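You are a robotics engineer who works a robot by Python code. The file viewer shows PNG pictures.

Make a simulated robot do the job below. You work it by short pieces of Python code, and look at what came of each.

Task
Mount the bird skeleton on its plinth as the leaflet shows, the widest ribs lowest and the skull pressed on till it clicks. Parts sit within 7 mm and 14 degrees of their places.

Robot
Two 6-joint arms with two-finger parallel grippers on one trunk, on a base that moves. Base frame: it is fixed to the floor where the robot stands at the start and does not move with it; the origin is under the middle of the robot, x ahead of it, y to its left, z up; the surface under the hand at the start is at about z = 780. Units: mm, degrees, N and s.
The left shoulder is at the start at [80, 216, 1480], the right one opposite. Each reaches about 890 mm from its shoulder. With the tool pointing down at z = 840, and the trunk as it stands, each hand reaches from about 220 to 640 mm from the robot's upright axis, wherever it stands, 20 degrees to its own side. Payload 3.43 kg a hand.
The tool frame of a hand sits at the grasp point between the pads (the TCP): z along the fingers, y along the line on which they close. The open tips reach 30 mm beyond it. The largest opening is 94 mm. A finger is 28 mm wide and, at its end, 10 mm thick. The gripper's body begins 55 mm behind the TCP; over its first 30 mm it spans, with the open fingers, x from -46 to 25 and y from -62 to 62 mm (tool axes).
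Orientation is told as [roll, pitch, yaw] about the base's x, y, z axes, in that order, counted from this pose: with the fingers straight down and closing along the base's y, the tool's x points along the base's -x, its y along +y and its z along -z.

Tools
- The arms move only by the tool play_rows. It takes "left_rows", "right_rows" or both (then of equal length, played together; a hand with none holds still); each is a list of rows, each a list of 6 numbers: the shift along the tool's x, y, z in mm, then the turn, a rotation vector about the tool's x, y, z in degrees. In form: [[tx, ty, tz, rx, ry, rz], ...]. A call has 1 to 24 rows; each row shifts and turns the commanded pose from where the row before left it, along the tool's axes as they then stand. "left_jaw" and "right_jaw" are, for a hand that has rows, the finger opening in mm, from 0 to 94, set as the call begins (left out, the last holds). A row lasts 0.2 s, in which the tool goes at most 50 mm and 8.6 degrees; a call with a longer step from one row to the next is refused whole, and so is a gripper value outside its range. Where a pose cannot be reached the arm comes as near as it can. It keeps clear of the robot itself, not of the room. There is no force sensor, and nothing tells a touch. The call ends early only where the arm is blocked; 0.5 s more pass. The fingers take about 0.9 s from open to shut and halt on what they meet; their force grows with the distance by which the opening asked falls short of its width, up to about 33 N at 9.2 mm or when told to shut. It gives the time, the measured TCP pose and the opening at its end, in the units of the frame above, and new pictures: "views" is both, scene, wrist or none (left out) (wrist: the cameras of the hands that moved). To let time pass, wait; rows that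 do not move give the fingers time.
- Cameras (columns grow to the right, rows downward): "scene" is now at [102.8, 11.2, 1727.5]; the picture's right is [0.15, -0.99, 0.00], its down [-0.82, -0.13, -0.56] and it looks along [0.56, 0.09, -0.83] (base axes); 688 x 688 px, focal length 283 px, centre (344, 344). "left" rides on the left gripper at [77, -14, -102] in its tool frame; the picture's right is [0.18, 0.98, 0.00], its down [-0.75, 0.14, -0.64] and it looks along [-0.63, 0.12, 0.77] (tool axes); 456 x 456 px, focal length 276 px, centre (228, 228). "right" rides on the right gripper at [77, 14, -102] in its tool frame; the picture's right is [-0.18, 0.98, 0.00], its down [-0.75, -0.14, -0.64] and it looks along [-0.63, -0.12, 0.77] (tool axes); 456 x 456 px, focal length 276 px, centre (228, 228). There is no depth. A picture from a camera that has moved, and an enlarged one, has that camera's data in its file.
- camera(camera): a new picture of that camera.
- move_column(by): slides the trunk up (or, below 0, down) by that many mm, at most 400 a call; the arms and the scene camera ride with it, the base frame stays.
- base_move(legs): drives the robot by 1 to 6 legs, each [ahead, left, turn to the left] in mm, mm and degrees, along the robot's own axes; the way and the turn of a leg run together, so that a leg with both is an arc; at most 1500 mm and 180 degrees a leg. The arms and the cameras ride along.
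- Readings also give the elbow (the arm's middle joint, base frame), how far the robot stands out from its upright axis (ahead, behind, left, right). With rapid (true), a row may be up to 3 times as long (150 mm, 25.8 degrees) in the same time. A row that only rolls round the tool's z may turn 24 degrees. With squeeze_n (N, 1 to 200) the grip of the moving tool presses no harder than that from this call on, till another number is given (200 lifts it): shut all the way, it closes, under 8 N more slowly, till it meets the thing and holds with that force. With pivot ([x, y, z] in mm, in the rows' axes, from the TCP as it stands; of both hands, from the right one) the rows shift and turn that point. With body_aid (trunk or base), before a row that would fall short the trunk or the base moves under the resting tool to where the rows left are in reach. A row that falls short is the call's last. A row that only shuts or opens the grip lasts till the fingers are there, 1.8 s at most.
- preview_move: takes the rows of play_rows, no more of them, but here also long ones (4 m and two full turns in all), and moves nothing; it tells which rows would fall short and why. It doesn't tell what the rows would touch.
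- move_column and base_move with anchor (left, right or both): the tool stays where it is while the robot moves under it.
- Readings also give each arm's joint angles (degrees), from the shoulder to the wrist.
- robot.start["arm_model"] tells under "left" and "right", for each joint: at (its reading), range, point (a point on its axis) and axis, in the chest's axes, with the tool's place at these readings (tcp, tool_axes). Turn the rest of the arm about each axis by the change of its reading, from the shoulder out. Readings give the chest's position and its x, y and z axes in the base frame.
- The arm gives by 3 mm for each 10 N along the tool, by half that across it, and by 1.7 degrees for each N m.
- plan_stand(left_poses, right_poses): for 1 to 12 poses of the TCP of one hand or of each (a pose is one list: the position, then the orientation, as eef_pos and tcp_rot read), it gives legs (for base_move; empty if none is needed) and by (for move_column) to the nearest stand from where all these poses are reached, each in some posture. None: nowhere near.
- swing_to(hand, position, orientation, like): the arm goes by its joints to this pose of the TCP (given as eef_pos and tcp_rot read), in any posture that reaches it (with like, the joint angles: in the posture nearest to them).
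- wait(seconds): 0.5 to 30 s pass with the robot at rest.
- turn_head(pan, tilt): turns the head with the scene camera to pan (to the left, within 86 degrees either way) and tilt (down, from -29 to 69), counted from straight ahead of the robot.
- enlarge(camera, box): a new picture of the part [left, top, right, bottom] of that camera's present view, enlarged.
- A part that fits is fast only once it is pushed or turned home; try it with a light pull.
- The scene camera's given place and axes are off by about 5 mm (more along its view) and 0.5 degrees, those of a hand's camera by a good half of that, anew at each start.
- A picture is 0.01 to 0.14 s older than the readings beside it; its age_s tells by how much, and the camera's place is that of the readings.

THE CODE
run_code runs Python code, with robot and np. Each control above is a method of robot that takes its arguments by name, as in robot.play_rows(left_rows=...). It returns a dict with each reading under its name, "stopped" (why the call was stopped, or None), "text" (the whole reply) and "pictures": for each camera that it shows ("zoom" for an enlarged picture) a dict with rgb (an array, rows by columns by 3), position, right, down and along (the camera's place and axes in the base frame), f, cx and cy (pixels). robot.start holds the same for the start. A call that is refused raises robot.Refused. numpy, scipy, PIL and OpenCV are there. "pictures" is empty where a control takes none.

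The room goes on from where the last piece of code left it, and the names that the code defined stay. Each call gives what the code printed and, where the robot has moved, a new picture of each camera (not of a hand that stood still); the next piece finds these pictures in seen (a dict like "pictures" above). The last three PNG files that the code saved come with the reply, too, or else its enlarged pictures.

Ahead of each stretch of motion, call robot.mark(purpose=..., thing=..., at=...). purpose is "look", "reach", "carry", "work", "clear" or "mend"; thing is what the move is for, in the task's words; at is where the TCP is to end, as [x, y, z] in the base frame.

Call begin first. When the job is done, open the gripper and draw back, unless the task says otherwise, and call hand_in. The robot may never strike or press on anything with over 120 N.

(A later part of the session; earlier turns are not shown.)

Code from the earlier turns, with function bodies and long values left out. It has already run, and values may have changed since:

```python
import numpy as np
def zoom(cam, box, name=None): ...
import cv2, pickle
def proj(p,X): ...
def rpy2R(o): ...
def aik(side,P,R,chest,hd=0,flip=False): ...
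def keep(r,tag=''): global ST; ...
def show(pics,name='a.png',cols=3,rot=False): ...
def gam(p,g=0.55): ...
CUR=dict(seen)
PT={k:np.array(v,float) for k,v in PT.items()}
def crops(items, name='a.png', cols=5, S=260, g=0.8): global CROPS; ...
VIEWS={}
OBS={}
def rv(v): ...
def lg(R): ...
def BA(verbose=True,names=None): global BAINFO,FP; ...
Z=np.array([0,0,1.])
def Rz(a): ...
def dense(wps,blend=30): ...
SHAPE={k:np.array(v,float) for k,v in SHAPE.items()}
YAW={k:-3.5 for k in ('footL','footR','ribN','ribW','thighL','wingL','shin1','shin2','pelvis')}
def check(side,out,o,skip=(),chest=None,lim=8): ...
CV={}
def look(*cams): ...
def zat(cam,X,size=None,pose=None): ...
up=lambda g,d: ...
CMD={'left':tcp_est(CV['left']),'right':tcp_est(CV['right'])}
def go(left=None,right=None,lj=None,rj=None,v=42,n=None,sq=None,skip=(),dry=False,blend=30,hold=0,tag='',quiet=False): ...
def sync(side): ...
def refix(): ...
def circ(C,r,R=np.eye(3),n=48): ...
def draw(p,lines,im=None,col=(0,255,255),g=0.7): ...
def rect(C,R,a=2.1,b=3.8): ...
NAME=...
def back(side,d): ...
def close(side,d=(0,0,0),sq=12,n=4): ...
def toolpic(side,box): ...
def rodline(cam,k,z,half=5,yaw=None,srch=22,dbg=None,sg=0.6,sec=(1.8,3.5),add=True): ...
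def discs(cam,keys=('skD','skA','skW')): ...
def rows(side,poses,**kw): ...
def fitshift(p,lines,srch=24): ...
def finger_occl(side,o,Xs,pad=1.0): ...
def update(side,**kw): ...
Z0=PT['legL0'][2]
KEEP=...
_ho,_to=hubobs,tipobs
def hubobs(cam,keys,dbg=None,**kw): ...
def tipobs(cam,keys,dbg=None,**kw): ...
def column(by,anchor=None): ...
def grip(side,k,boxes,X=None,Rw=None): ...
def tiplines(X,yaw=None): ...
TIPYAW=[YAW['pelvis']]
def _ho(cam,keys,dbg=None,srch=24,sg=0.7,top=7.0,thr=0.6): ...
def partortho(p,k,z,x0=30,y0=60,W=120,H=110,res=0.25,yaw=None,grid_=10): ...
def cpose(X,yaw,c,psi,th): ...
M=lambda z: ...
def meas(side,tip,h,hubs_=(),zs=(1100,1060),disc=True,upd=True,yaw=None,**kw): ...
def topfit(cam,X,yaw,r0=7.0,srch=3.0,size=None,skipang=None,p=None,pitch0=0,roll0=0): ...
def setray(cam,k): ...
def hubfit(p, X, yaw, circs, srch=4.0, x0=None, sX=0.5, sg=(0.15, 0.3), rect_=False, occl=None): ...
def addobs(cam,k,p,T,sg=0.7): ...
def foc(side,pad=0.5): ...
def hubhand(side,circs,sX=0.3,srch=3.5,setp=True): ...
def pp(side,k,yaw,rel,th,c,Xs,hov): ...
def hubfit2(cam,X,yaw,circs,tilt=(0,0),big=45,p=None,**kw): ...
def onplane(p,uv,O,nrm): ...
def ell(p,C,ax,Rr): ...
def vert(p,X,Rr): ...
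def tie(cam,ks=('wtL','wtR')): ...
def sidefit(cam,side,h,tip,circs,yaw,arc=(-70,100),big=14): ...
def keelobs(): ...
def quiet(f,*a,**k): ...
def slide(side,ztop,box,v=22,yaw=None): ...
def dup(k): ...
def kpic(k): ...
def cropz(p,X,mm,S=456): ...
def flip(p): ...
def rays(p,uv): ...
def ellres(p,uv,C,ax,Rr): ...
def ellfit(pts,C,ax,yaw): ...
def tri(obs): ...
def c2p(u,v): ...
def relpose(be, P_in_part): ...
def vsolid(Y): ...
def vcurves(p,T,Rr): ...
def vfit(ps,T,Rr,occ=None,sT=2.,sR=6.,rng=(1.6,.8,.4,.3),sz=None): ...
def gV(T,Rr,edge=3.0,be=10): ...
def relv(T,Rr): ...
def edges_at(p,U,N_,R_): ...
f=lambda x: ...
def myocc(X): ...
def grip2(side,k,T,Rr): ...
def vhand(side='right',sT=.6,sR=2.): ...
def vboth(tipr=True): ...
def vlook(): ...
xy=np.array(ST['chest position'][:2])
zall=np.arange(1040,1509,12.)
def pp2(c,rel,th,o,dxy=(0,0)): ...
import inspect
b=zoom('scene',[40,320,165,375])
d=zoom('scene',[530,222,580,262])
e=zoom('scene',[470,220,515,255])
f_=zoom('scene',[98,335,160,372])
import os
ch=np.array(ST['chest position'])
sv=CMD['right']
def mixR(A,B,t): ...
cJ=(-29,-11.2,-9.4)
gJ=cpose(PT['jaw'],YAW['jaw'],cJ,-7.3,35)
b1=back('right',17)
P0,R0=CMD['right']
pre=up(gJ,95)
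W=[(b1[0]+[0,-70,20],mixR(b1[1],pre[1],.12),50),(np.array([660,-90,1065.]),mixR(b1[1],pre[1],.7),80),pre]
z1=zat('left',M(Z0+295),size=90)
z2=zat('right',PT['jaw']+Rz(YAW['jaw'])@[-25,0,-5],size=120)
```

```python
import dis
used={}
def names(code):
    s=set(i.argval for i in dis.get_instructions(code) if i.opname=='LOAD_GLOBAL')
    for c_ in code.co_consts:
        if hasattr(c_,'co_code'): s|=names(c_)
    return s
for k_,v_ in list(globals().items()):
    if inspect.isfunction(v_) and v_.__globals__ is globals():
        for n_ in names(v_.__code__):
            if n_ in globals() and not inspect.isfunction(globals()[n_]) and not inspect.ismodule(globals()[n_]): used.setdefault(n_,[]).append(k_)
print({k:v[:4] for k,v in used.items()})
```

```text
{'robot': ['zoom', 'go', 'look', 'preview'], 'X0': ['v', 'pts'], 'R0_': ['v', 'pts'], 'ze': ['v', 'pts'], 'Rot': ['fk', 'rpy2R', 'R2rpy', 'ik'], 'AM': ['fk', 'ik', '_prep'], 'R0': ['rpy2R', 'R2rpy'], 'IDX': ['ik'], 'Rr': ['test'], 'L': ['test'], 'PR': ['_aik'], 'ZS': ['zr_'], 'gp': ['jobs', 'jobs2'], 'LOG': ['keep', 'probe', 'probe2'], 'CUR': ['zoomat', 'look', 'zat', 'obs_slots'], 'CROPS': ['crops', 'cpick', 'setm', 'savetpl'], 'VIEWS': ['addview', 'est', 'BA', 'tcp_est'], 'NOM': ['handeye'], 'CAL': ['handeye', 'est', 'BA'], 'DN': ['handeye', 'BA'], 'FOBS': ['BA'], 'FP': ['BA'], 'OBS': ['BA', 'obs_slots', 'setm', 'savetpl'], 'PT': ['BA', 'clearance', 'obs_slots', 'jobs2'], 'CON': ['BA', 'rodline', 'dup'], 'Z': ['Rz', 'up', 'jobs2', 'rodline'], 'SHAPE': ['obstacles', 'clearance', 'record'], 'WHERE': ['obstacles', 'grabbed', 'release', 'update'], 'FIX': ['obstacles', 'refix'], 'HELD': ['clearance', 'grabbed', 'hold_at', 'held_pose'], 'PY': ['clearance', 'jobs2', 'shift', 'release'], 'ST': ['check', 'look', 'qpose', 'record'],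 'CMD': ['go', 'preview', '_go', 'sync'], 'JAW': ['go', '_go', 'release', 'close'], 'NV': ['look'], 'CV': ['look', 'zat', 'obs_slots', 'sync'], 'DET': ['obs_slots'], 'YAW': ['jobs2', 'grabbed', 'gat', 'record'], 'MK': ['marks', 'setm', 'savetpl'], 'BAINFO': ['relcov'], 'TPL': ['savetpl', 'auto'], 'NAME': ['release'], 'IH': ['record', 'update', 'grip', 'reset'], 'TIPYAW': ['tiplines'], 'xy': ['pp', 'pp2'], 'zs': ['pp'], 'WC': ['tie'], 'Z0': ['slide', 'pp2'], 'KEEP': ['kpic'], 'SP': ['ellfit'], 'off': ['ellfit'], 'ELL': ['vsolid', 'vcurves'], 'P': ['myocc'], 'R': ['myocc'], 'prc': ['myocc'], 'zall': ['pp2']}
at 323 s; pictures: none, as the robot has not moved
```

```python
R0=np.diag([-1.,1,-1])
print(lg(rpy2R(ST['right_tcp_rot'])@CMD['right'][1].T), lg(rpy2R(ST['left_tcp_rot'])@CMD['left'][1].T))
for c_ in ('left','right','scene'): VIEWS.pop(CV[c_])
look('left','right','scene')
print([k for k in PT]); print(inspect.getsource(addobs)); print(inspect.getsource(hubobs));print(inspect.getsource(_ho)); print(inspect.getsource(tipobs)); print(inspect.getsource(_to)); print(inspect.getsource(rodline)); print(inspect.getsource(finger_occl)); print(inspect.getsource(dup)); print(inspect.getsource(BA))
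```

```text
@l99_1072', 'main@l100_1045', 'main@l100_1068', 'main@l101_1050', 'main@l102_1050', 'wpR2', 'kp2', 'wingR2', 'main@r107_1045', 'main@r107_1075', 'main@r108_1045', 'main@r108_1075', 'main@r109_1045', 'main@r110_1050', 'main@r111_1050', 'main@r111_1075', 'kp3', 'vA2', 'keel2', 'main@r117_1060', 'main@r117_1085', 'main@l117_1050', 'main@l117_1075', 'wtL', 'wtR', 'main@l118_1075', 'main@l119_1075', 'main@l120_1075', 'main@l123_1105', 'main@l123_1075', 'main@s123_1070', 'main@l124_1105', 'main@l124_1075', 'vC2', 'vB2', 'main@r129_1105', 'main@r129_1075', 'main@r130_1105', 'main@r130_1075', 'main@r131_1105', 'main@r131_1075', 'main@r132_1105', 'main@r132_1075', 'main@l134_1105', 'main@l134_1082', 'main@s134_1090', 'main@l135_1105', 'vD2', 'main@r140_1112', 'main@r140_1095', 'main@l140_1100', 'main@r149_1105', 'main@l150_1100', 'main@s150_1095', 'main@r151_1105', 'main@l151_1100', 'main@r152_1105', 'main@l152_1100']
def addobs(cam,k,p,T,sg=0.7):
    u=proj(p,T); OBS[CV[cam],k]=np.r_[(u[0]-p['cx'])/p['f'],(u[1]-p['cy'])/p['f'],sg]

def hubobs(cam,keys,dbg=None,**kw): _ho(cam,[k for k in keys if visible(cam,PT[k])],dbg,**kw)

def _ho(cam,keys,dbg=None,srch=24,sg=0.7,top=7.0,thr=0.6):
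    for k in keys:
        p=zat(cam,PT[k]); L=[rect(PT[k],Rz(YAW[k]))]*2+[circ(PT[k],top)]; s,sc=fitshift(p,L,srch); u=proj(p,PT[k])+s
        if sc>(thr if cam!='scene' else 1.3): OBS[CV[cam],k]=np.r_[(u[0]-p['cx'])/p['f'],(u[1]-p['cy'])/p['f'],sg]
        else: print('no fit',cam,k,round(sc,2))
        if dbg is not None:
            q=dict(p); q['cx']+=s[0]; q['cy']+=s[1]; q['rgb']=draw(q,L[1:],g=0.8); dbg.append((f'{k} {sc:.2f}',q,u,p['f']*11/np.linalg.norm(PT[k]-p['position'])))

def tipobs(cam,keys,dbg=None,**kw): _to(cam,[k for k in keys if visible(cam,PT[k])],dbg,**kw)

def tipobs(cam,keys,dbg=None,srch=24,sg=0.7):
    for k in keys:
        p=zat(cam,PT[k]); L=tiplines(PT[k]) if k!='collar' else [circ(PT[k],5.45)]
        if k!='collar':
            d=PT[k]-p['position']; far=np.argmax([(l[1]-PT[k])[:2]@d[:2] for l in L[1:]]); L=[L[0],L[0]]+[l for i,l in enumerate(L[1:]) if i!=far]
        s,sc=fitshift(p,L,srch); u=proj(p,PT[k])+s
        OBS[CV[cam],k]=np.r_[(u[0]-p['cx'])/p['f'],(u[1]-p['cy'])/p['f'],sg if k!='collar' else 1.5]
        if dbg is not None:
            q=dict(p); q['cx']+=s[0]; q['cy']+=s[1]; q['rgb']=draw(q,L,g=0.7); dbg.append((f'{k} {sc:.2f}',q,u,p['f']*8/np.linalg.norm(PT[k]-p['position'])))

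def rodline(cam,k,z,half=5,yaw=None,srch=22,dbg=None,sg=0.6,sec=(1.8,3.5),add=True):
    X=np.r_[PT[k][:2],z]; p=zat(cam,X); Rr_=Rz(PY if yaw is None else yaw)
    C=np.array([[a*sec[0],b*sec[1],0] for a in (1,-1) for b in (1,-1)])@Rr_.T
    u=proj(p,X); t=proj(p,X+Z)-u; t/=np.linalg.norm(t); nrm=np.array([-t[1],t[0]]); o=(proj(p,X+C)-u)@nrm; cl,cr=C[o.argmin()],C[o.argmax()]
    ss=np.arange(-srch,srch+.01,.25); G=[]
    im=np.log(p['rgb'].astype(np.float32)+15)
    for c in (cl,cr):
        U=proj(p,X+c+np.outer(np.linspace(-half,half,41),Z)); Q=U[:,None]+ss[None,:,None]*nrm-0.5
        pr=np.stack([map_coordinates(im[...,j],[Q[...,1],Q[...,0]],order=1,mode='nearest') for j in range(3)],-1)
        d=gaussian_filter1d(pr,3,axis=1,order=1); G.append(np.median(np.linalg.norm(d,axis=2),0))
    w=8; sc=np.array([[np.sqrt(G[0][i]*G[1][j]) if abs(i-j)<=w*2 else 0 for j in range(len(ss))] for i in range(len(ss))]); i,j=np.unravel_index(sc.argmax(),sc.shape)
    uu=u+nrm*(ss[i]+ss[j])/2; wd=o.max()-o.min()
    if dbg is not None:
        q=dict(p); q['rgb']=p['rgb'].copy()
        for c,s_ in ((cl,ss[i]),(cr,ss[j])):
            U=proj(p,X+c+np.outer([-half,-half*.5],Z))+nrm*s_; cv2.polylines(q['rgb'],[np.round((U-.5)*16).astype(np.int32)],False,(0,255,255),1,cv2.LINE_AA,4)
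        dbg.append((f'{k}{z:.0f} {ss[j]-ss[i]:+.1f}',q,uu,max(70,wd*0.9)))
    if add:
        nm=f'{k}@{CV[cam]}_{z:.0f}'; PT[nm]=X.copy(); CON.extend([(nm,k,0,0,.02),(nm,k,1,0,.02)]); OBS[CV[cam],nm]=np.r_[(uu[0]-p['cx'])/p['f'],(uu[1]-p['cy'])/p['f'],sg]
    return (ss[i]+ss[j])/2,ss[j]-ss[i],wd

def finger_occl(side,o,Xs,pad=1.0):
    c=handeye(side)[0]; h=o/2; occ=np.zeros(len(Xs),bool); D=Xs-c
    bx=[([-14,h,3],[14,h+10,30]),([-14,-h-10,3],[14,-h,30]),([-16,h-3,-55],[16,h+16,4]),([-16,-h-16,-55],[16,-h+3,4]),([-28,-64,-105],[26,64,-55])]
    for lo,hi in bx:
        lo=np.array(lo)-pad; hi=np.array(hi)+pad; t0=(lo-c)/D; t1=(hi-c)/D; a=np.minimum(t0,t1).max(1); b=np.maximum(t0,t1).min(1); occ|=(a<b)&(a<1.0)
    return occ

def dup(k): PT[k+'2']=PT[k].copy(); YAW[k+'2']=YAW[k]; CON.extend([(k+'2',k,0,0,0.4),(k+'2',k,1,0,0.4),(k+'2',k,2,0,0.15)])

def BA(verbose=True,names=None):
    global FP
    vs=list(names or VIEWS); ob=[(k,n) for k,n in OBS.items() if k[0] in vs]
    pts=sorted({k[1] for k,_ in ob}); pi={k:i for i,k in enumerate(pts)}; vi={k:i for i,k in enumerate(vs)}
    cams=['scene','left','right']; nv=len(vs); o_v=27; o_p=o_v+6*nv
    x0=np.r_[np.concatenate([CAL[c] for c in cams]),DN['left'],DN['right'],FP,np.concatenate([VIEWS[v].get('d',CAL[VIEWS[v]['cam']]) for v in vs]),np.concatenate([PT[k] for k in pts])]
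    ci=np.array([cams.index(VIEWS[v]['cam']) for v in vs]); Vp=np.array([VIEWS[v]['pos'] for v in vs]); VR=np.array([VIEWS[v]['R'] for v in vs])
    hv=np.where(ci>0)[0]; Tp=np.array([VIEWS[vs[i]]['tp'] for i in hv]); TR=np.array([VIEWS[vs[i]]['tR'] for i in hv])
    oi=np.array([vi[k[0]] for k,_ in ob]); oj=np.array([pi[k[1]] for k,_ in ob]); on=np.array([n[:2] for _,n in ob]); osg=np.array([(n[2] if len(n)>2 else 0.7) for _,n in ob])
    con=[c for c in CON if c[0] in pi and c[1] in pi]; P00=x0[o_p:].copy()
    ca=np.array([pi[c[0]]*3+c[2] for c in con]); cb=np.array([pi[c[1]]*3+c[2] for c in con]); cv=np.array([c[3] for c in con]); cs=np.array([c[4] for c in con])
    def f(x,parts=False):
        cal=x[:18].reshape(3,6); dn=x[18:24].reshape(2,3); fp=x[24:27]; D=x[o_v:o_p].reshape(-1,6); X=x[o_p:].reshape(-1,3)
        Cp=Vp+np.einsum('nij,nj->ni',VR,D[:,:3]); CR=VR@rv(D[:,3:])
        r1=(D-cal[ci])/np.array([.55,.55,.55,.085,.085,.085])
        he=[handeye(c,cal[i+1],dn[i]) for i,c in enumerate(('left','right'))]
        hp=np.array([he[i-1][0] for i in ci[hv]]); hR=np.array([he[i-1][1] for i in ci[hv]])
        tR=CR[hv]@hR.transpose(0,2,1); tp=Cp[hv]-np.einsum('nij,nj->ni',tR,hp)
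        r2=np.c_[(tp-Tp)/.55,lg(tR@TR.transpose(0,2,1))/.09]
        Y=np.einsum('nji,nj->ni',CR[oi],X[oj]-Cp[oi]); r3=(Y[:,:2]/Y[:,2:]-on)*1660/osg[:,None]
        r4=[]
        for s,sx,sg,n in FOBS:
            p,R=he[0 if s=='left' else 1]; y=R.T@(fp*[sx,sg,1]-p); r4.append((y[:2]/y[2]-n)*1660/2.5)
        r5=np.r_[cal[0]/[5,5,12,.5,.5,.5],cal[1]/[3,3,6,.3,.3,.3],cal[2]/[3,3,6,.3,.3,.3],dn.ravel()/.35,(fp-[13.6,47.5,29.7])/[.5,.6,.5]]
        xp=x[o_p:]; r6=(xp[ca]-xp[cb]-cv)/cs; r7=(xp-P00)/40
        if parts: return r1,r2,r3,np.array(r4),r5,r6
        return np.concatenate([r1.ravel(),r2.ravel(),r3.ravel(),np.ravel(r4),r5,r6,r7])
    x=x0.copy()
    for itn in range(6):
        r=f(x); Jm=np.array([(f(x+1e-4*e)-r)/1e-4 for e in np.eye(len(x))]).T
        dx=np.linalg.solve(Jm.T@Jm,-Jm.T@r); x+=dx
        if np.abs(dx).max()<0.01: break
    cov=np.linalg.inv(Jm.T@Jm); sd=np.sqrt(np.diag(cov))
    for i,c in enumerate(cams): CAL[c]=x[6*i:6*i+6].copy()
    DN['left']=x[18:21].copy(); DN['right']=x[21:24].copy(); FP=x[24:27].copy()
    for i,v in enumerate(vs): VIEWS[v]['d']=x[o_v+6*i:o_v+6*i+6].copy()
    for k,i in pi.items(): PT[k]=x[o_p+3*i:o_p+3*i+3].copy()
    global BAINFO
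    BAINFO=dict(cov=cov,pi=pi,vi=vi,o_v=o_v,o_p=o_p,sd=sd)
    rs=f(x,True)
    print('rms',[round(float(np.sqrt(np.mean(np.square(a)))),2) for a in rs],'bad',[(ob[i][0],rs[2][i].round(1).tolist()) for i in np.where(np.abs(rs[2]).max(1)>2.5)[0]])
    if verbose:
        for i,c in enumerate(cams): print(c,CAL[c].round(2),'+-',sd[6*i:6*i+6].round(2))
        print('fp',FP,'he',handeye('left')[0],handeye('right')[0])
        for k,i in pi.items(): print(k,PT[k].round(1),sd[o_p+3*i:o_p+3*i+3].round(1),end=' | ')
at 323 s; pictures: none, as the robot has not moved
```

```python
print(lg(rpy2R(ST['right_tcp_rot'])@CMD['right'][1].T), lg(rpy2R(ST['left_tcp_rot'])@CMD['left'][1].T))
dbg=[]
hubobs('right',['jaw'],dbg); hubobs('scene',['jaw'],dbg); discs('scene'); discs('left'); tipobs('left',['main'],dbg); rodline('left','main',1117,dbg=dbg,half=4); tie('left'); tie('scene')
BA(False); sync('right'); print(PT['jaw'],PT['main'])
crops(dbg,'b.png',S=260)
def jawl(X,Rr):
    L=[rect(X,Rr),circ(X,7,Rr)]
    for sg_ in (1,-1): L.append(X+np.array([[3,8.5*sg_,-5],[-11,13.5*sg_,-5.3],[-54,8*sg_,-7],[-93,1.2*sg_,-7]])@Rr.T)
    return L
z2=zat('right',PT['jaw']+Rz(YAW['jaw'])@[-20,0,-5],size=110); z3=zat('scene',PT['jaw']+Rz(YAW['jaw'])@[-45,0,-5],size=40); z1=zat('left',M(Z0+300),size=76)
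show([draw(z2,jawl(PT['jaw'],Rz(YAW['jaw']))),draw(z3,jawl(PT['jaw'],Rz(YAW['jaw']))),draw(z1,[circ(M(Z0+300.5),7),circ(M(Z0+282.5),7)])],'a.png',rot=False)
```

```text
[ 0.24 -0.33 -0.04] [ 0.02  0.17 -0.04]
discs ['skD', 'skA', 'skW']
discs []
coarse [-0.8  -1.02] 1.67
hubfit shift [-0.17  0.01  0.09] roll,pitch [-2.26  0.68] sd [0.32 0.14] circles [(0, np.float64(6.45)), (np.float64(-3.0), np.float64(7.85)), (np.float64(-13.02), np.float64(7.85))]
coarse [ 1.07 -1.23] 1.68
hubfit shift [-0.13 -0.    0.09] roll,pitch [1.81 0.58] sd [0.39 0.16] circles [(0, np.float64(6.46)), (np.float64(-3.02), np.float64(7.85)), (np.float64(-13.06), np.float64(7.84))]
coarse [-0.08  1.07] 1.56
hubfit shift [-0.02 -0.04  0.01] roll,pitch [-2.28  0.41] sd [0.47 0.64] circles [(0, np.float64(6.44)), (np.float64(-2.99), np.float64(7.83)), (np.float64(-13.0), np.float64(7.84))]
coarse [-0.07 -0.72] 1.59
hubfit shift [-0.01 -0.    0.02] roll,pitch [1.86 0.59] sd [0.46 0.63] circles [(0, np.float64(6.44)), (np.float64(-2.99), np.float64(7.83)), (np.float64(-13.0), np.float64(7.84))]
rms [0.79, 0.89, 0.47, 0.63, 0.8, 0.37] bad [(('l157', 'wtL'), [-3.4, -1.5]), (('l157', 'wtR'), [3.9, 2.3])]
sync right [ 0.99  0.52 -0.7 ] [ 0.28 -0.29 -0.01]
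[ 826.5  -140.47  798.42] [ 629.17  150.75 1130.69]
at 323 s; pictures: b.png
```

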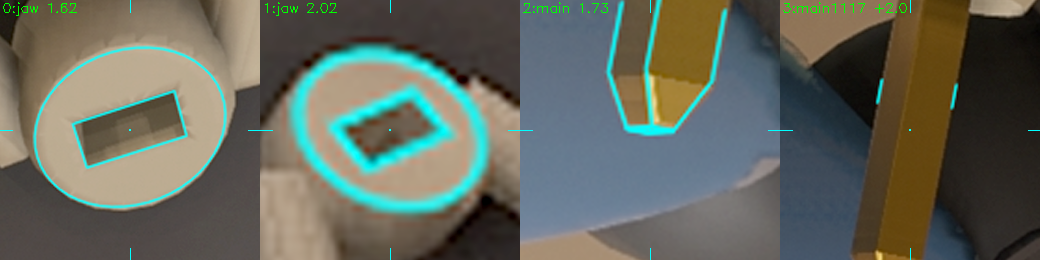

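View /workdir/runs/start0/a.png

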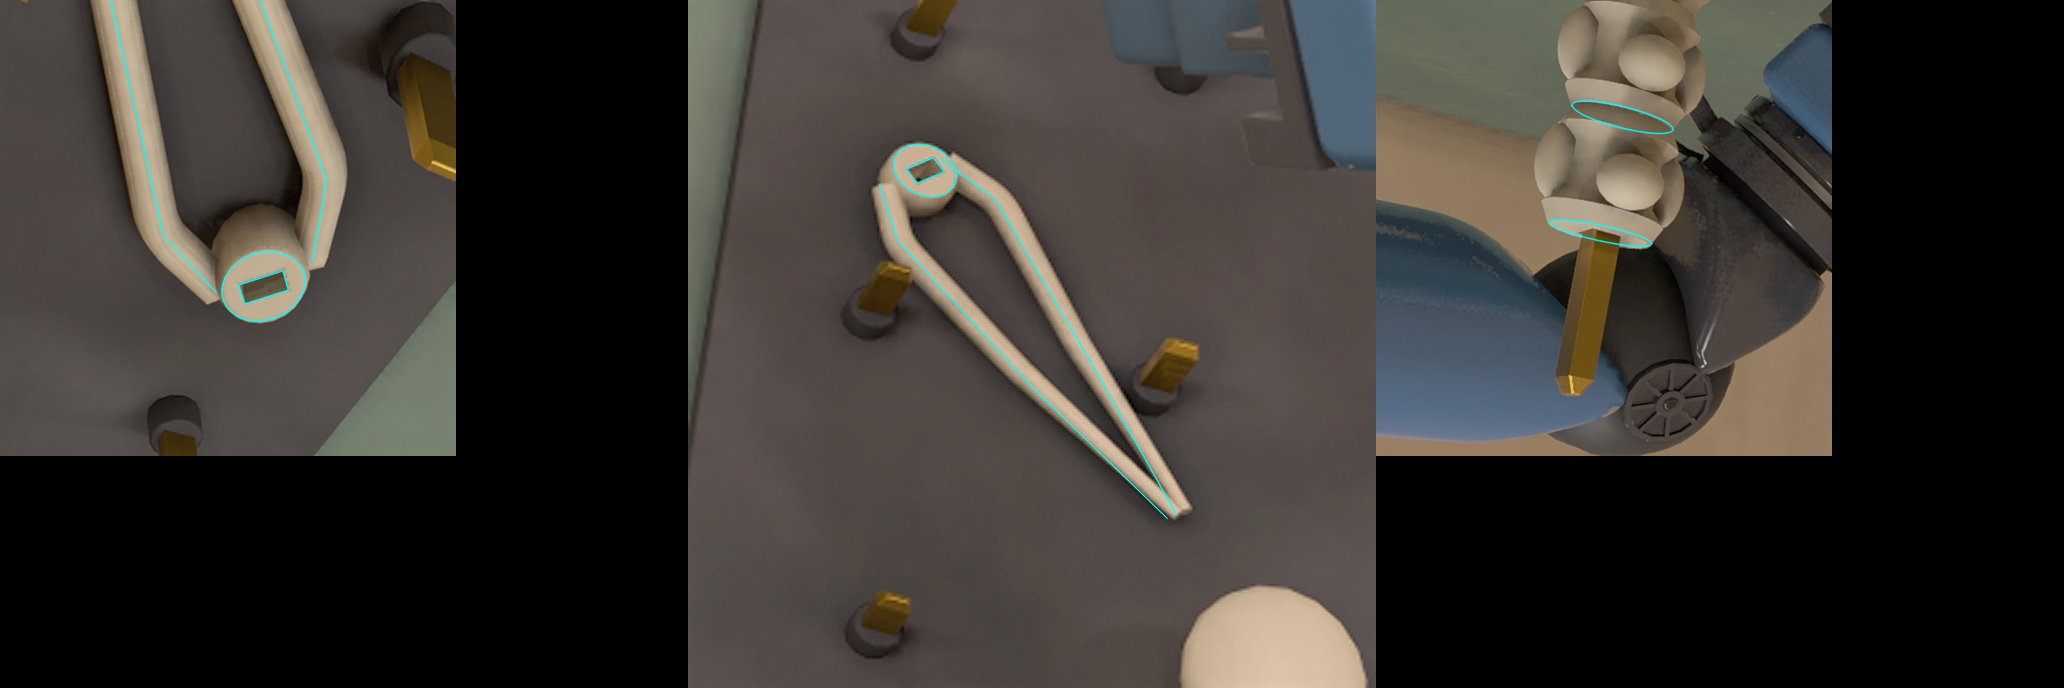

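```python
ims=[]
pz=zat('right',PT['jaw']); KEEP['jaw_r6']=(CV['right'],pz); KEEP['jaw_r6w']=(CV['right'],z2); KEEP['jaw_s6']=(CV['scene'],z3)
for k in ['jaw_r','jaw_r1','jaw_r3','jaw_r4','jaw_r6']:
    p=kpic(k); s,sc=fitshift(p,[circ(PT['jaw'],7),rect(PT['jaw'],Rz(YAW['jaw']))],20); q=dict(p); q['cx']+=s[0]; q['cy']+=s[1]
    dd=Rz(YAW['jaw']).T@(p['position']-PT['jaw']); print(k,s,dd.round(0))
    x,o=topfit('right',PT['jaw'],YAW['jaw'],p=q,srch=1.5); u=proj(q,PT['jaw']); ims.append((k,dict(q,rgb=o),u,q['f']*14/np.linalg.norm(dd)))
crops(ims,'d.png',cols=3,S=420,g=1)
```

```text
jaw_r [0.2 0.1] [-47.  65. 127.]
topfit shift [0.1 0.3] r 7.17 roll,pitch [ 2.29 -3.18] sd [0.44 0.41]
jaw_r1 [0.6 0.1] [-277.  189.   86.]
topfit shift [-0.9 -0.1] r 7.12 roll,pitch [-0.51 -4.52] sd [0.23 0.22]
jaw_r3 [-0.1  0.3] [-289.  -86.  177.]
topfit shift [-0.9 -0.8] r 7.14 roll,pitch [ 1.7  -3.91] sd [0.3 0.3]
jaw_r4 [-0.1  0.1] [-288.  -86.   78.]
topfit shift [-1.  -0.8] r 7.13 roll,pitch [ 1.4  -3.97] sd [0.21 0.21]
jaw_r6 [0.1 0.4] [-156.   18.  154.]
topfit shift [-0.  -0.5] r 7.07 roll,pitch [ 0.07 -2.96] sd [0.21 0.21]
at 323 s; pictures: d.png
```

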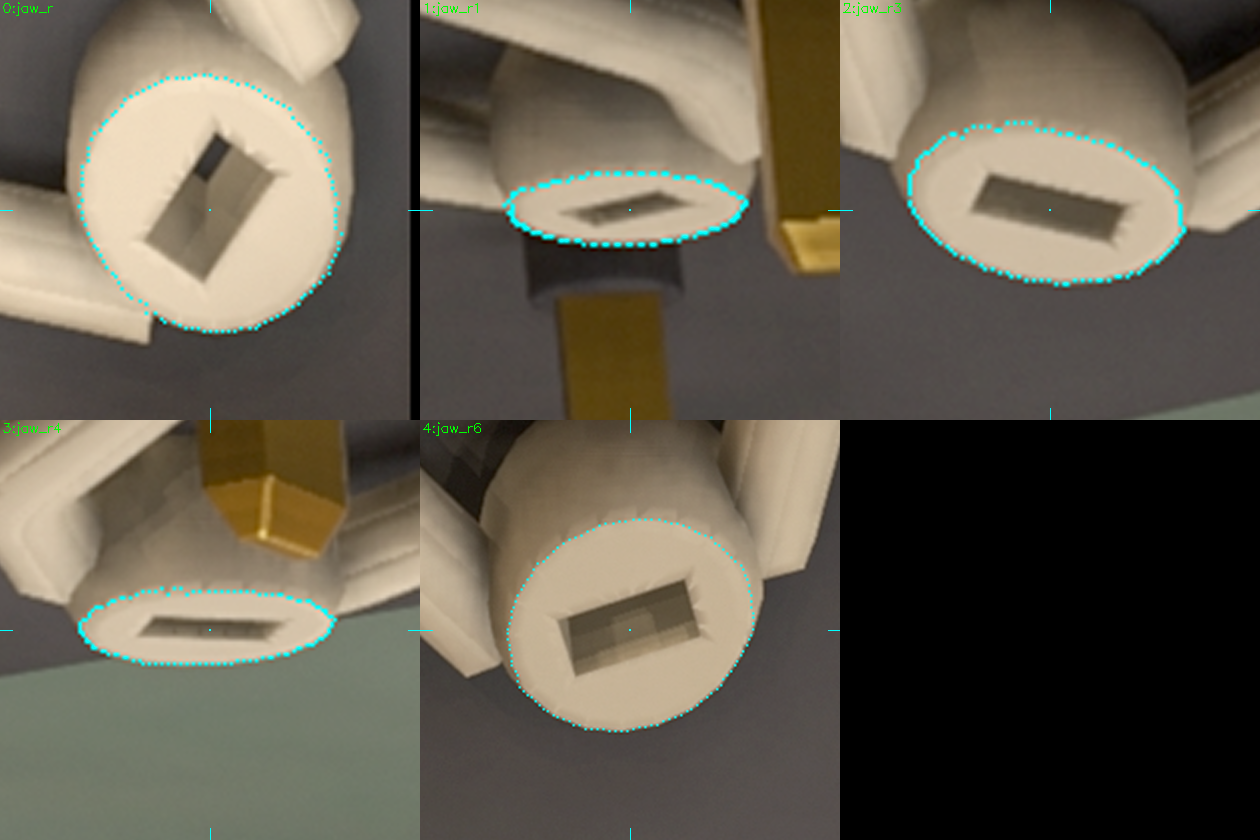

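```python
JP=-2.8; RJ=Rz(YAW['jaw'])@rv([0,JP,0])
ims=[]
tp=toolpic('right',[170,120,330,280])
for cJ,th in [((-29,-11.2,-9.4),36.5),((-36,-10.3,-9.6),36.5)]:
    g=cpose(PT['jaw'],YAW['jaw'],cJ,-7.3,th); pp2(cJ,-7.3,th,12); pp2(cJ,-7.3,th+JP,12)
    L=[(l-g[0])@g[1] for l in jawl(PT['jaw'],Rz(YAW['jaw']))+[circ(PT['jaw']-Z*10,7),np.array([PT['jaw']-Z*10,PT['jaw']-Z*40])]]
    ims.append(cv2.resize(draw(tp,L),(684,684)))
show(ims,'d.png',rot=True)
print({k:(PT[k].round(1),YAW.get(k)) for k in ['vA','vB','vC','vD','keel','tail','wingR','pelvis']})
```

```text
(-29, -11.2, -9.4) -7.3 36.5 (0, 0) pick 1040-1424(34) place 1472-1508(9) {'tipA': (1.5, 'bench'), 'tipB': (1.5, 'bench'), 'cam': (5.6, 'skull')}
(-29, -11.2, -9.4) -7.3 33.7 (0, 0) pick 1040-1424(33) place 1484-1508(6) {'tipA': (1.5, 'bench'), 'tipB': (1.5, 'bench')}
(-36, -10.3, -9.6) -7.3 36.5 (0, 0) pick 1040-1424(34) place 1472-1508(8) {'tipA': (1.3, 'bench'), 'tipB': (1.3, 'bench'), 'fingB': (10.0, 'pegs'), 'cam': (8.2, 'skull')}
(-36, -10.3, -9.6) -7.3 33.7 (0, 0) pick 1040-1424(33) place 1496-1508(6) {'tipA': (1.3, 'bench'), 'tipB': (1.3, 'bench'), 'fingB': (11.7, 'pegs')}
{'vA': (array([724. , 446.7, 806.1]), 83), 'vB': (array([757. , 476.8, 806.1]), 82.5), 'vC': (array([629.4, -90.6, 806.1]), -34.5), 'vD': (array([ 670. , -231.4,  806.1]), 78.3), 'keel': (array([ 924.7, -286. ,  893.3]), -10.4), 'tail': (array([ 869.4, -205.2,  819.9]), -9.9), 'wingR': (array([ 876.9, -359.3,  906.9]), -10.4), 'pelvis': (array([750.3, 369. , 878.9]), -3.2)}
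at 323 s; pictures: d.png
```

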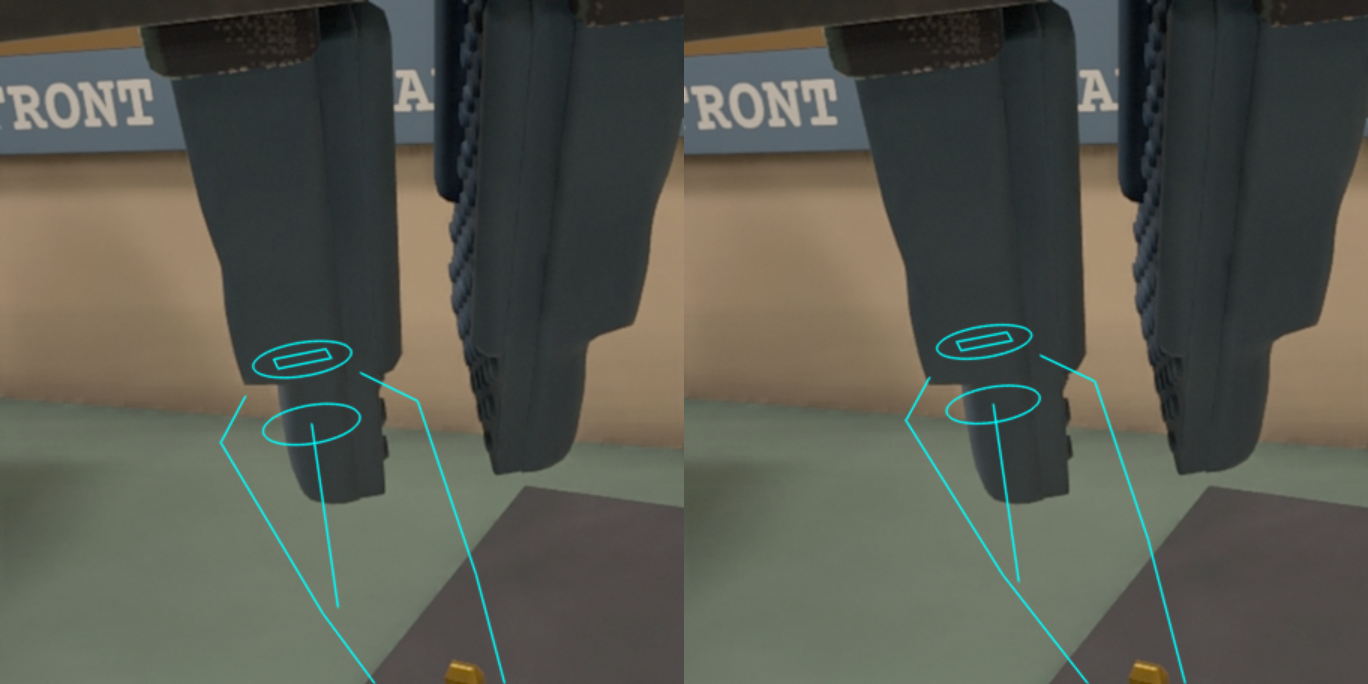

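```python
def bp(uv,x=13.6):
    u=(np.array([684,684])-np.array(uv,float))*456/684; d_=rays(tp,[u])[0]; t=(x-tp['position'][0])/d_[0]; return (tp['position']+t*d_).round(1)
for uv in [(276,390),(283,440),(291,480),(303,496),(330,502),(384,494),(384,440),(378,390),(495,473),(555,465),(572,440),(585,350)]: print(uv,bp(uv))
g=cpose(PT['jaw'],YAW['jaw'],(-29,-11.2,-9.4),-7.3,36.5)
for xx in (-20,-25,-29,-33,-37):
    for s_ in (1,-1): print(xx,((PT['jaw']+Rz(YAW['jaw'])@[xx,s_*np.interp(xx,[-54,-11],[8,13.5]),np.interp(xx,[-54,-11],[-7,-5.3])]-g[0])@g[1]).round(1),end=' ')
    print()
# bar edges in an ortho view from the right camera + scene
YAW['jaw_']=YAW['jaw']
show([partortho(kpic('jaw_r6w'),'jaw',-6,x0=15,y0=30,W=60,H=75,res=.1,grid_=5),partortho(kpic('jaw_s6'),'jaw',-6,x0=15,y0=30,W=60,H=75,res=.1,grid_=5)],'d.png')
```

```text
(276, 390) [13.6 17.5  1.9]
(283, 440) [13.6 17.8 12.2]
(291, 480) [13.6 17.8 21.5]
(303, 496) [13.6 16.8 25.9]
(330, 502) [13.6 13.7 28.6]
(384, 494) [13.6  7.1 28.9]
(384, 440) [13.6  6.7 15.8]
(378, 390) [13.6  7.   5. ]
(495, 473) [13.6 -6.7 28.3]
(555, 465) [ 13.6 -14.4  28.8]
(572, 440) [ 13.6 -16.   23.1]
(585, 350) [ 13.6 -15.6   3.5]
-20 [ 6.5 24.5 30.2] -20 [ 4.   0.  32.1] 
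-25 [10.5 23.2 27.5] -25 [ 8.1  0.  29.2] 
-29 [13.8 22.2 25.3] -29 [11.5  0.  27. ] 
-33 [17.  21.2 23.1] -33 [14.8  0.  24.7] 
-37 [20.2 20.2 20.9] -37 [18.2  0.  22.4]
at 323 s; pictures: d.png
```

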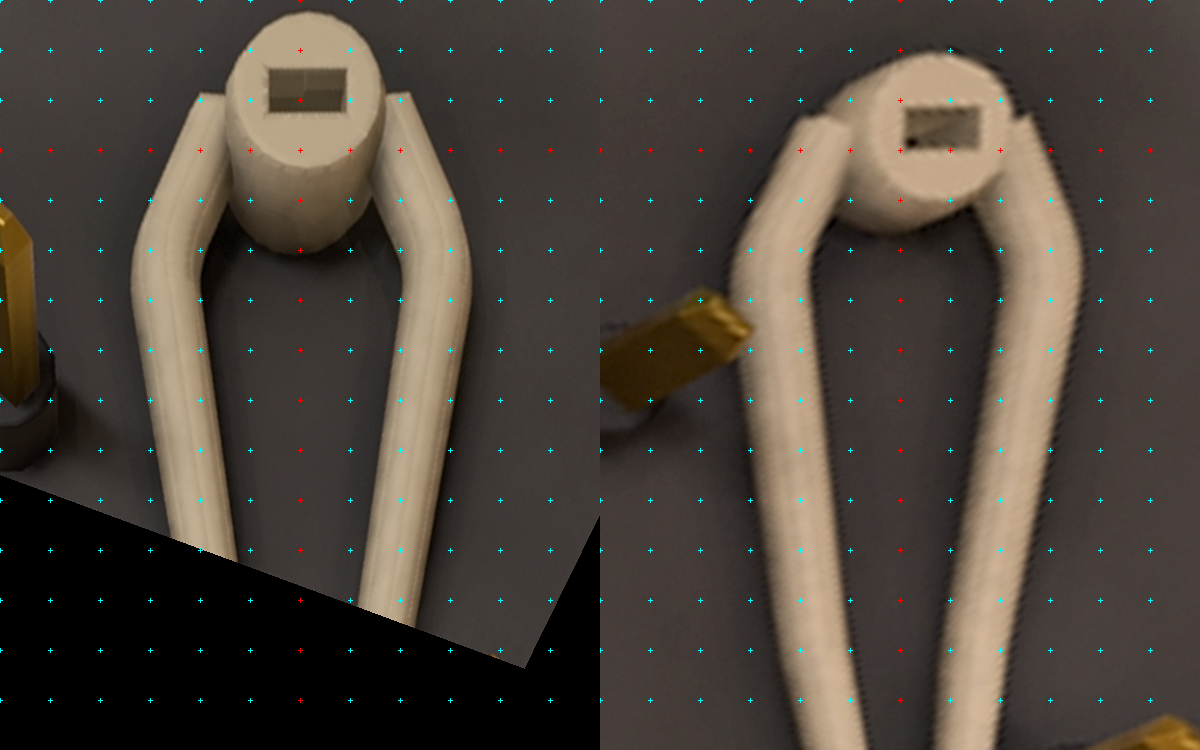

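```python
cJ=(-28,-11.6,-9.3); RELJ=-8.6; THJ=36.5
gJ=cpose(PT['jaw'],YAW['jaw'],cJ,RELJ,THJ); pp2(cJ,RELJ,THJ,12); pp2(cJ,RELJ,THJ+JP,12)
check('left',[up(CMD['left'],-50)],28,chest=np.array(ST['chest position'])-Z*50,lim=40)
column(-45)
go(right=[up(gJ,24)],skip=('jaw',),v=25)
look('right','scene'); dbg=[]
hubobs('right',['jaw'],dbg); hubobs('scene',['jaw'],dbg); discs('scene'); tie('scene')
crops(dbg,'b.png',S=260)
z2=zat('right',PT['jaw']+Rz(YAW['jaw'])@[-20,0,0],size=140)
show([cv2.resize(draw(z2,jawl(PT['jaw'],Rz(YAW['jaw']))),(800,800))],'d.png',rot=True)
```

```text
(-28, -11.6, -9.3) -8.6 36.5 (0, 0) pick 1040-1424(34) place 1472-1508(8) {'tipA': (1.6, 'bench'), 'tipB': (1.6, 'bench'), 'cam': (5.3, 'skull')}
(-28, -11.6, -9.3) -8.6 33.7 (0, 0) pick 1040-1424(33) place 1496-1508(6) {'tipA': (1.6, 'bench'), 'tipB': (1.6, 'bench'), 'cam': (11.3, 'skull')}
left joint margin 10.3  {}
left read-cmd [-0.42  1.99 -0.65] [ 0.02  0.17 -0.04]
right read-cmd [-1.55 -0.57  0.51] [-0.08  0.06 -0.13]
t 324.2 chest [127.1, 181.7, 1404.7] 
right joint margin 18.1  {}
right t 325.1 read-cmd [-1.09 -0.43 -0.13] [-0.27  0.21 -0.12] open 12.1 chest z 1404.7
discs ['skD', 'skA', 'skW']
coarse [-0.15  0.89] 1.64
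hubfit shift [-0.02 -0.07  0.02] roll,pitch [-2.17  0.73] sd [0.45 0.62] circles [(0, np.float64(6.44)), (np.float64(-3.0), np.float64(7.83)), (np.float64(-13.0), np.float64(7.84))]
coarse [-0.11 -0.44] 1.62
hubfit shift [-0.02  0.03  0.03] roll,pitch [1.75 0.46] sd [0.43 0.61] circles [(0, np.float64(6.44)), (np.float64(-2.99), np.float64(7.83)), (np.float64(-13.0), np.float64(7.84))]
at 325 s; pictures: scene, right, left, b.png, d.png
```

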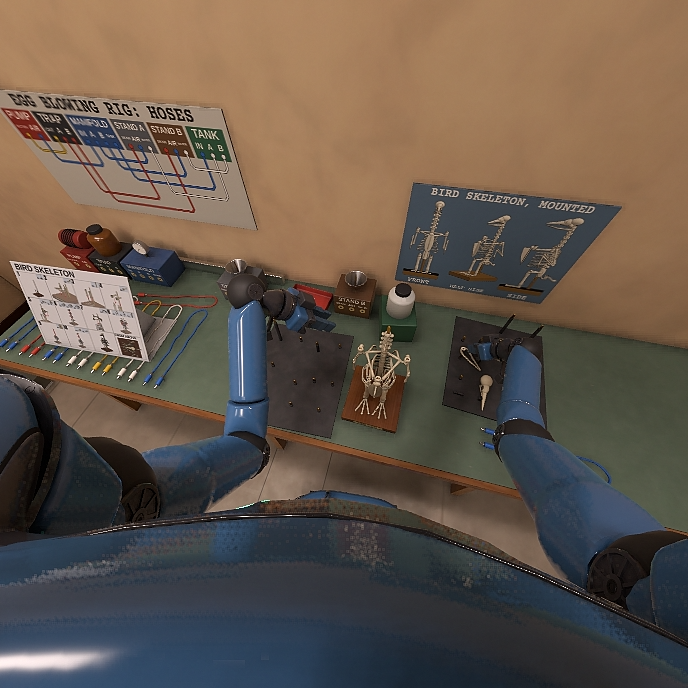

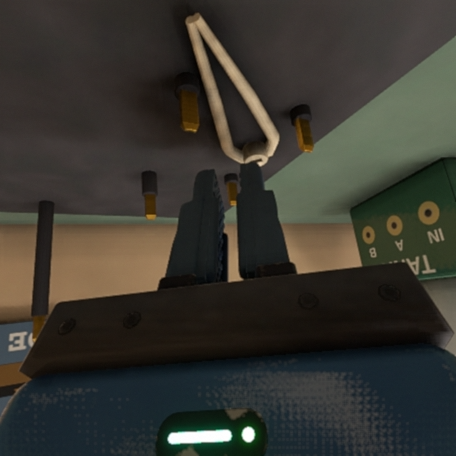

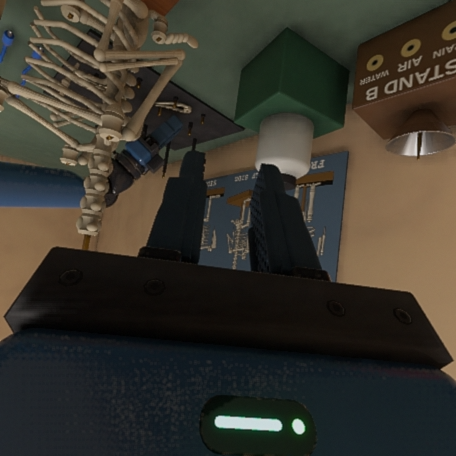

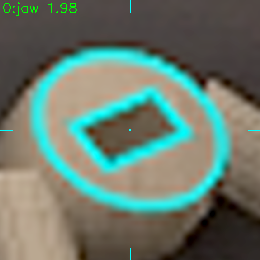

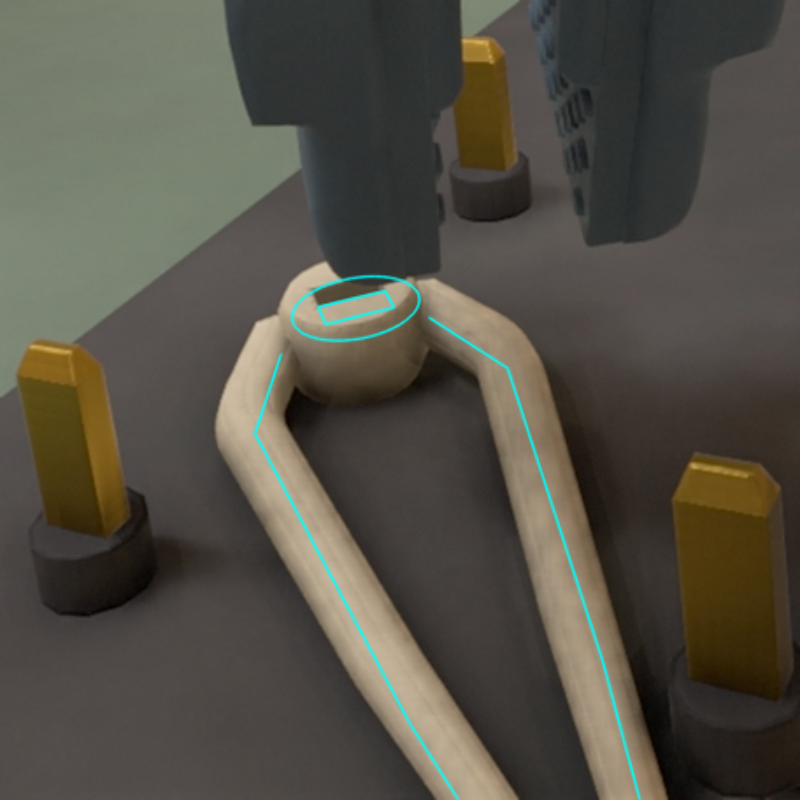

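```python
print(TIPYAW)
dbg=[]; _ho('right',['jaw'],dbg)
def pick_(z,uv,S=800): return (np.array([S,S])-np.array(uv,float))*456/S
pk=kpic('jaw_r3'); pk4=kpic('jaw_r4'); pk1=kpic('jaw_r1')
def un(uv): return np.array([456,456.])-np.array(uv,float)
XL,r_=tri([(pk,un((983-912,39))),(pk1,un((518-456,187))),(pk4,un((86,558-456))),(z2,pick_(z2,(52,345)))]); print(XL,r_)
XR,r_=tri([(pk,un((1150-912,214))),(pk1,un((819-456,178))),(pk4,un((261,626-456))),(z2,pick_(z2,(722,462)))]); print(XR,r_)
crops(dbg,'b.png',S=300)
```

```text
[-7.119009663124714]
[ 791.3  -127.4   812.15] [[-1.7, -0.0], [3.3, 2.3], [2.0, 4.3], [-5.1, -9.1]]
[ 780.05 -188.18  812.33] [[-3.1, -1.4], [3.8, 2.5], [0.4, 4.9], [-3.1, -11.1]]
at 325 s; pictures: b.png
```

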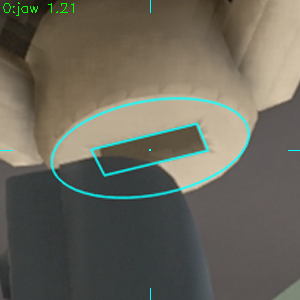

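```python
PT['pgL']=XL; PT['pgR']=XR; dbg=[]
def pegobs(view,p,k,yaw=-10.3,srch=20,dbg=None):
    L=tiplines(PT[k],yaw); d_=PT[k]-p['position']; far=np.argmax([(l[1]-PT[k])[:2]@d_[:2] for l in L[1:]]); L=[L[0],L[0]]+[l for i,l in enumerate(L[1:]) if i!=far]
    s,sc=fitshift(p,L,srch); u=proj(p,PT[k])+s; OBS[view,k]=np.r_[(u[0]-p['cx'])/p['f'],(u[1]-p['cy'])/p['f'],0.7*max(1,1660/p['f'])]
    if dbg is not None:
        q=dict(p); q['cx']+=s[0]; q['cy']+=s[1]; q['rgb']=draw(q,L,g=0.7); dbg.append((f'{k} {sc:.2f}',q,u,p['f']*8/np.linalg.norm(d_)))
for k in ('pgL','pgR'):
    for kk in ('jaw_r3','jaw_r1','jaw_r4'): pegobs(KEEP[kk][0],kpic(kk),k,dbg=dbg,srch=8)
    pegobs(CV['right'],zat('right',PT[k]),k,dbg=dbg,srch=24); pegobs(CV['scene'],zat('scene',PT[k]),k,dbg=dbg,srch=10)
crops(dbg,'b.png',S=220)
BA(False); sync('right'); print(PT['pgL'],PT['pgR'],PT['jaw'])
```

```text
rms [0.8, 0.89, 0.55, 0.64, 0.8, 0.38] bad [(('l157', 'wtL'), [-3.3, -1.4]), (('l157', 'wtR'), [3.8, 2.3]), (('s158', 'jaw'), [3.1, 1.4]), (('r123', 'pgR'), [-3.0, -0.9]), (('s158', 'pgR'), [-8.3, -4.0])]
sync right [-1.27 -0.85 -0.64] [-0.23  0.18 -0.06]
[ 790.99 -127.76  811.79] [ 779.63 -189.3   812.05] [ 826.54 -140.46  798.44]
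at 325 s; pictures: b.png
```

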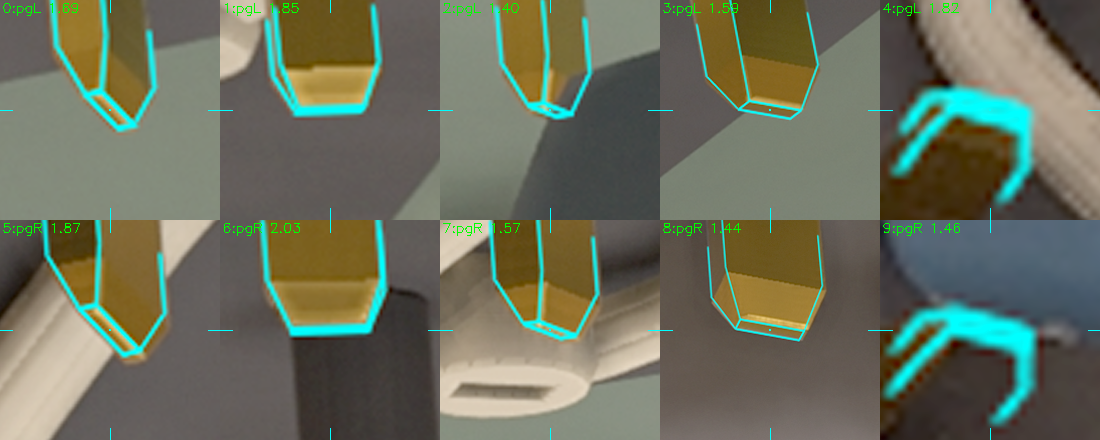

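```python
del OBS['s158','pgR']; BA(False); sync('right')
gJ=cpose(PT['jaw'],YAW['jaw'],cJ,RELJ,THJ)
rows('right',[up(gJ,z_) for z_ in (19,12,6,2,0.3)])
look('right'); dbg=[]
for k in ('pgL','pgR'): pegobs(CV['right'],zat('right',PT[k]),k,dbg=dbg,srch=24)
BA(False); sync('right'); print('off',gJ[1].T@(CMD['right'][0]-gJ[0]),CMD['right'][0]-gJ[0])
crops(dbg,'b.png',S=220)
z2=zat('right',PT['jaw']+Rz(YAW['jaw'])@[-28,0,-3],size=150)
show([cv2.resize(draw(z2,jawl(PT['jaw'],Rz(YAW['jaw']))),(800,800)),cv2.resize(draw(CUR['right'],[]),(800,800))],'d.png',rot=True)
```

```text
rms [0.8, 0.89, 0.48, 0.63, 0.8, 0.38] bad [(('l157', 'wtL'), [-3.3, -1.4]), (('l157', 'wtR'), [3.8, 2.3])]
sync right [ 0.4   0.33 -0.22] [-0.02 -0.   -0.04]
right t 326.4 read-cmd [-0.37  0.35  0.13] [-0.11 -0.16 -0.02] open 12.1  
rms [0.8, 0.89, 0.48, 0.62, 0.8, 0.38] bad [(('l157', 'wtL'), [-3.3, -1.4]), (('l157', 'wtR'), [3.8, 2.3])]
sync right [0.21 0.32 1.08] [ 0.01 -0.23 -0.05]
off [-1.08  0.21 -0.92] [0.21 0.32 1.38]
at 326 s; pictures: scene, right, b.png, d.png
```

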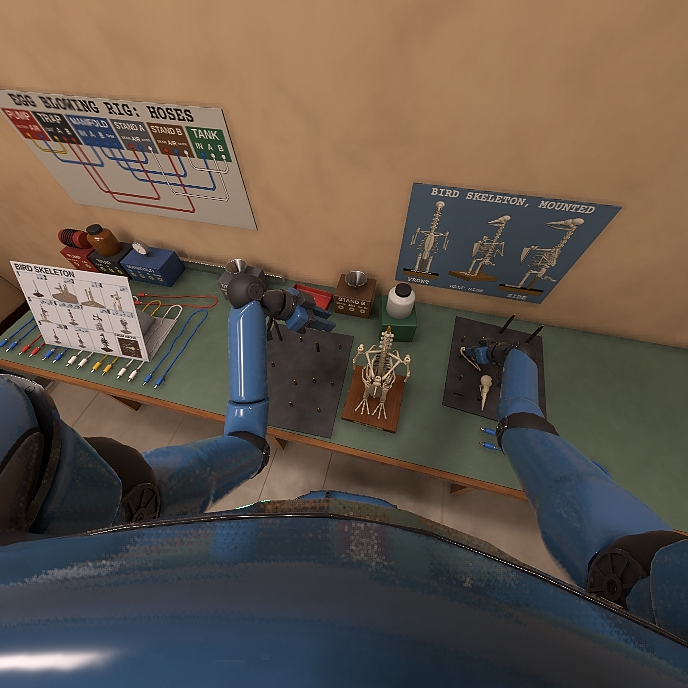

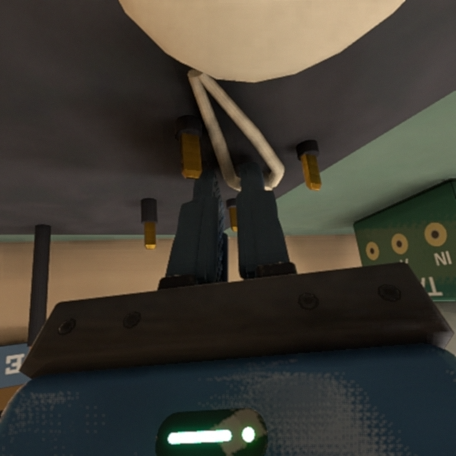

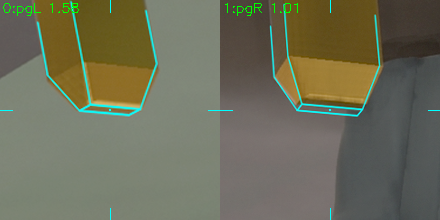

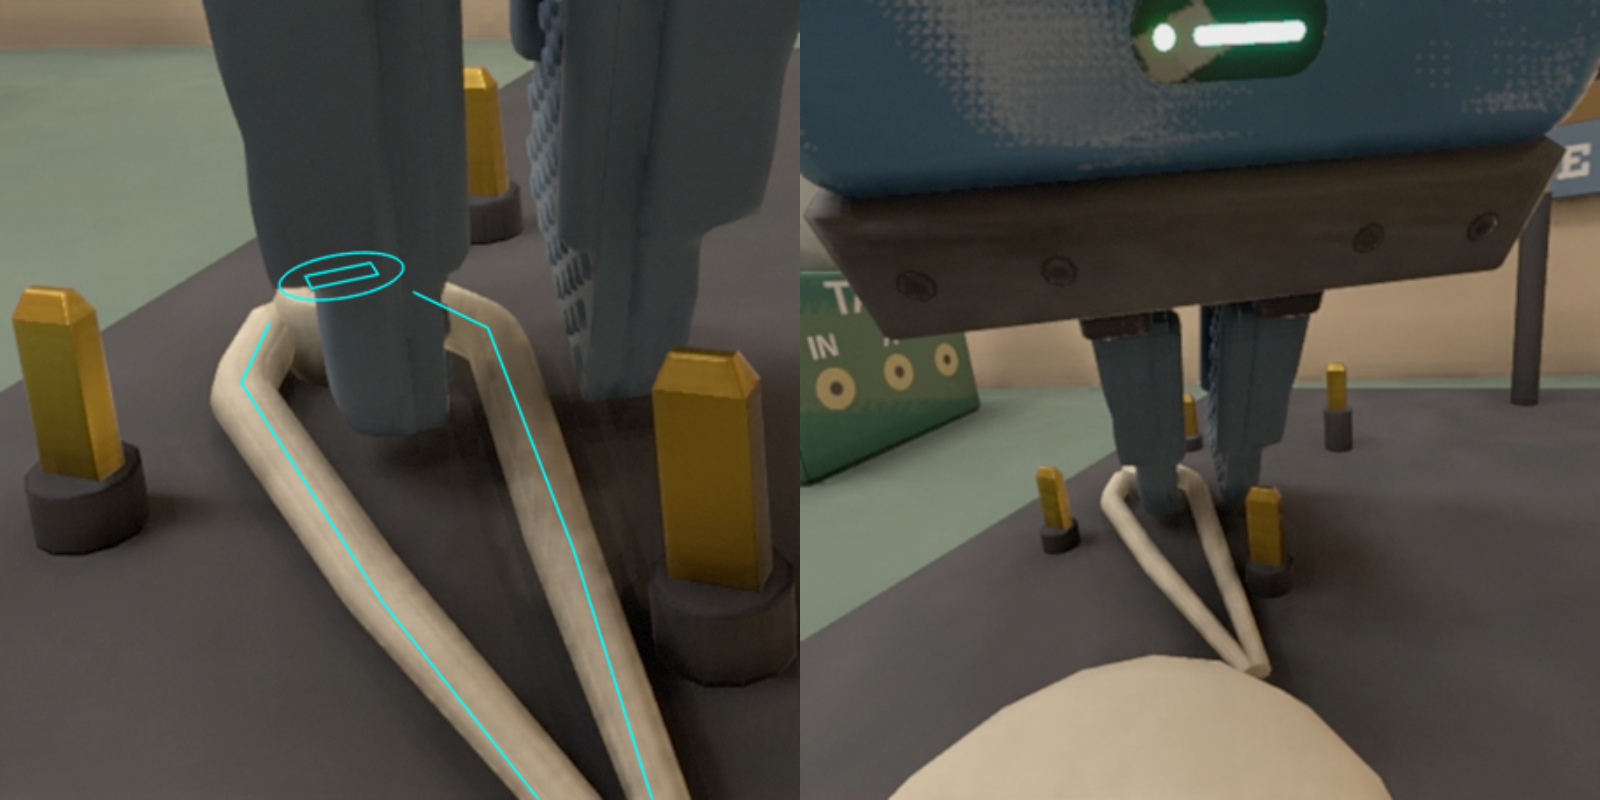

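```python
nodes=np.array([[3,8.5,-5,3.2],[-12,13.7,-5.4,3.4],[-54,7.4,-7.3,3.0],[-93,1.2,-4.2,1.8]]); S_=[[0,0,-5,7.3]]
for sg_ in (1,-1):
    for i in range(3):
        for t in np.linspace(0,1,[7,18,18][i],endpoint=(i==2)): S_.append((nodes[i]*(1-t)+nodes[i+1]*t)*[1,sg_,1,1])
S_=np.array(S_); S_[:,:3]=S_[:,:3]@rv([0,JP,0]); SHAPE['jaw']=S_; NJ=nodes[:,:3]@rv([0,JP,0]); print(NJ)
def jawl2(X,Rr): return [rect(X,Rr),circ(X,7,Rr),circ(X-Rr[:,2]*10,7,Rr)]+[X+(NJ*[1,s_,1])@Rr.T for s_ in (1,-1)]
grip('right','jaw',[[200,120,290,210],[180,65,270,155]],PT['jaw'],RJ)
close('right',d=(0,0,-1.3),sq=20,n=5)
ims=update('right',st=(1.2,1,1.5),sr=(2,2,2))
show(ims,'d.png',rot=True)
```

```text
[[  2.75   8.5   -5.14]
 [-12.25  13.7   -4.81]
 [-54.29   7.4   -4.65]
 [-93.09   1.2    0.35]]
in hand [-11.63  15.5   38.64] 
closed 328.0 4.2
in-hand change [ 0.99 -0.42  1.41  1.13 -1.08  0.08] sd [0.26 0.07 0.18 0.37 0.2  0.09] n 3476 of 4607
at 328 s; pictures: scene, right, d.png
```

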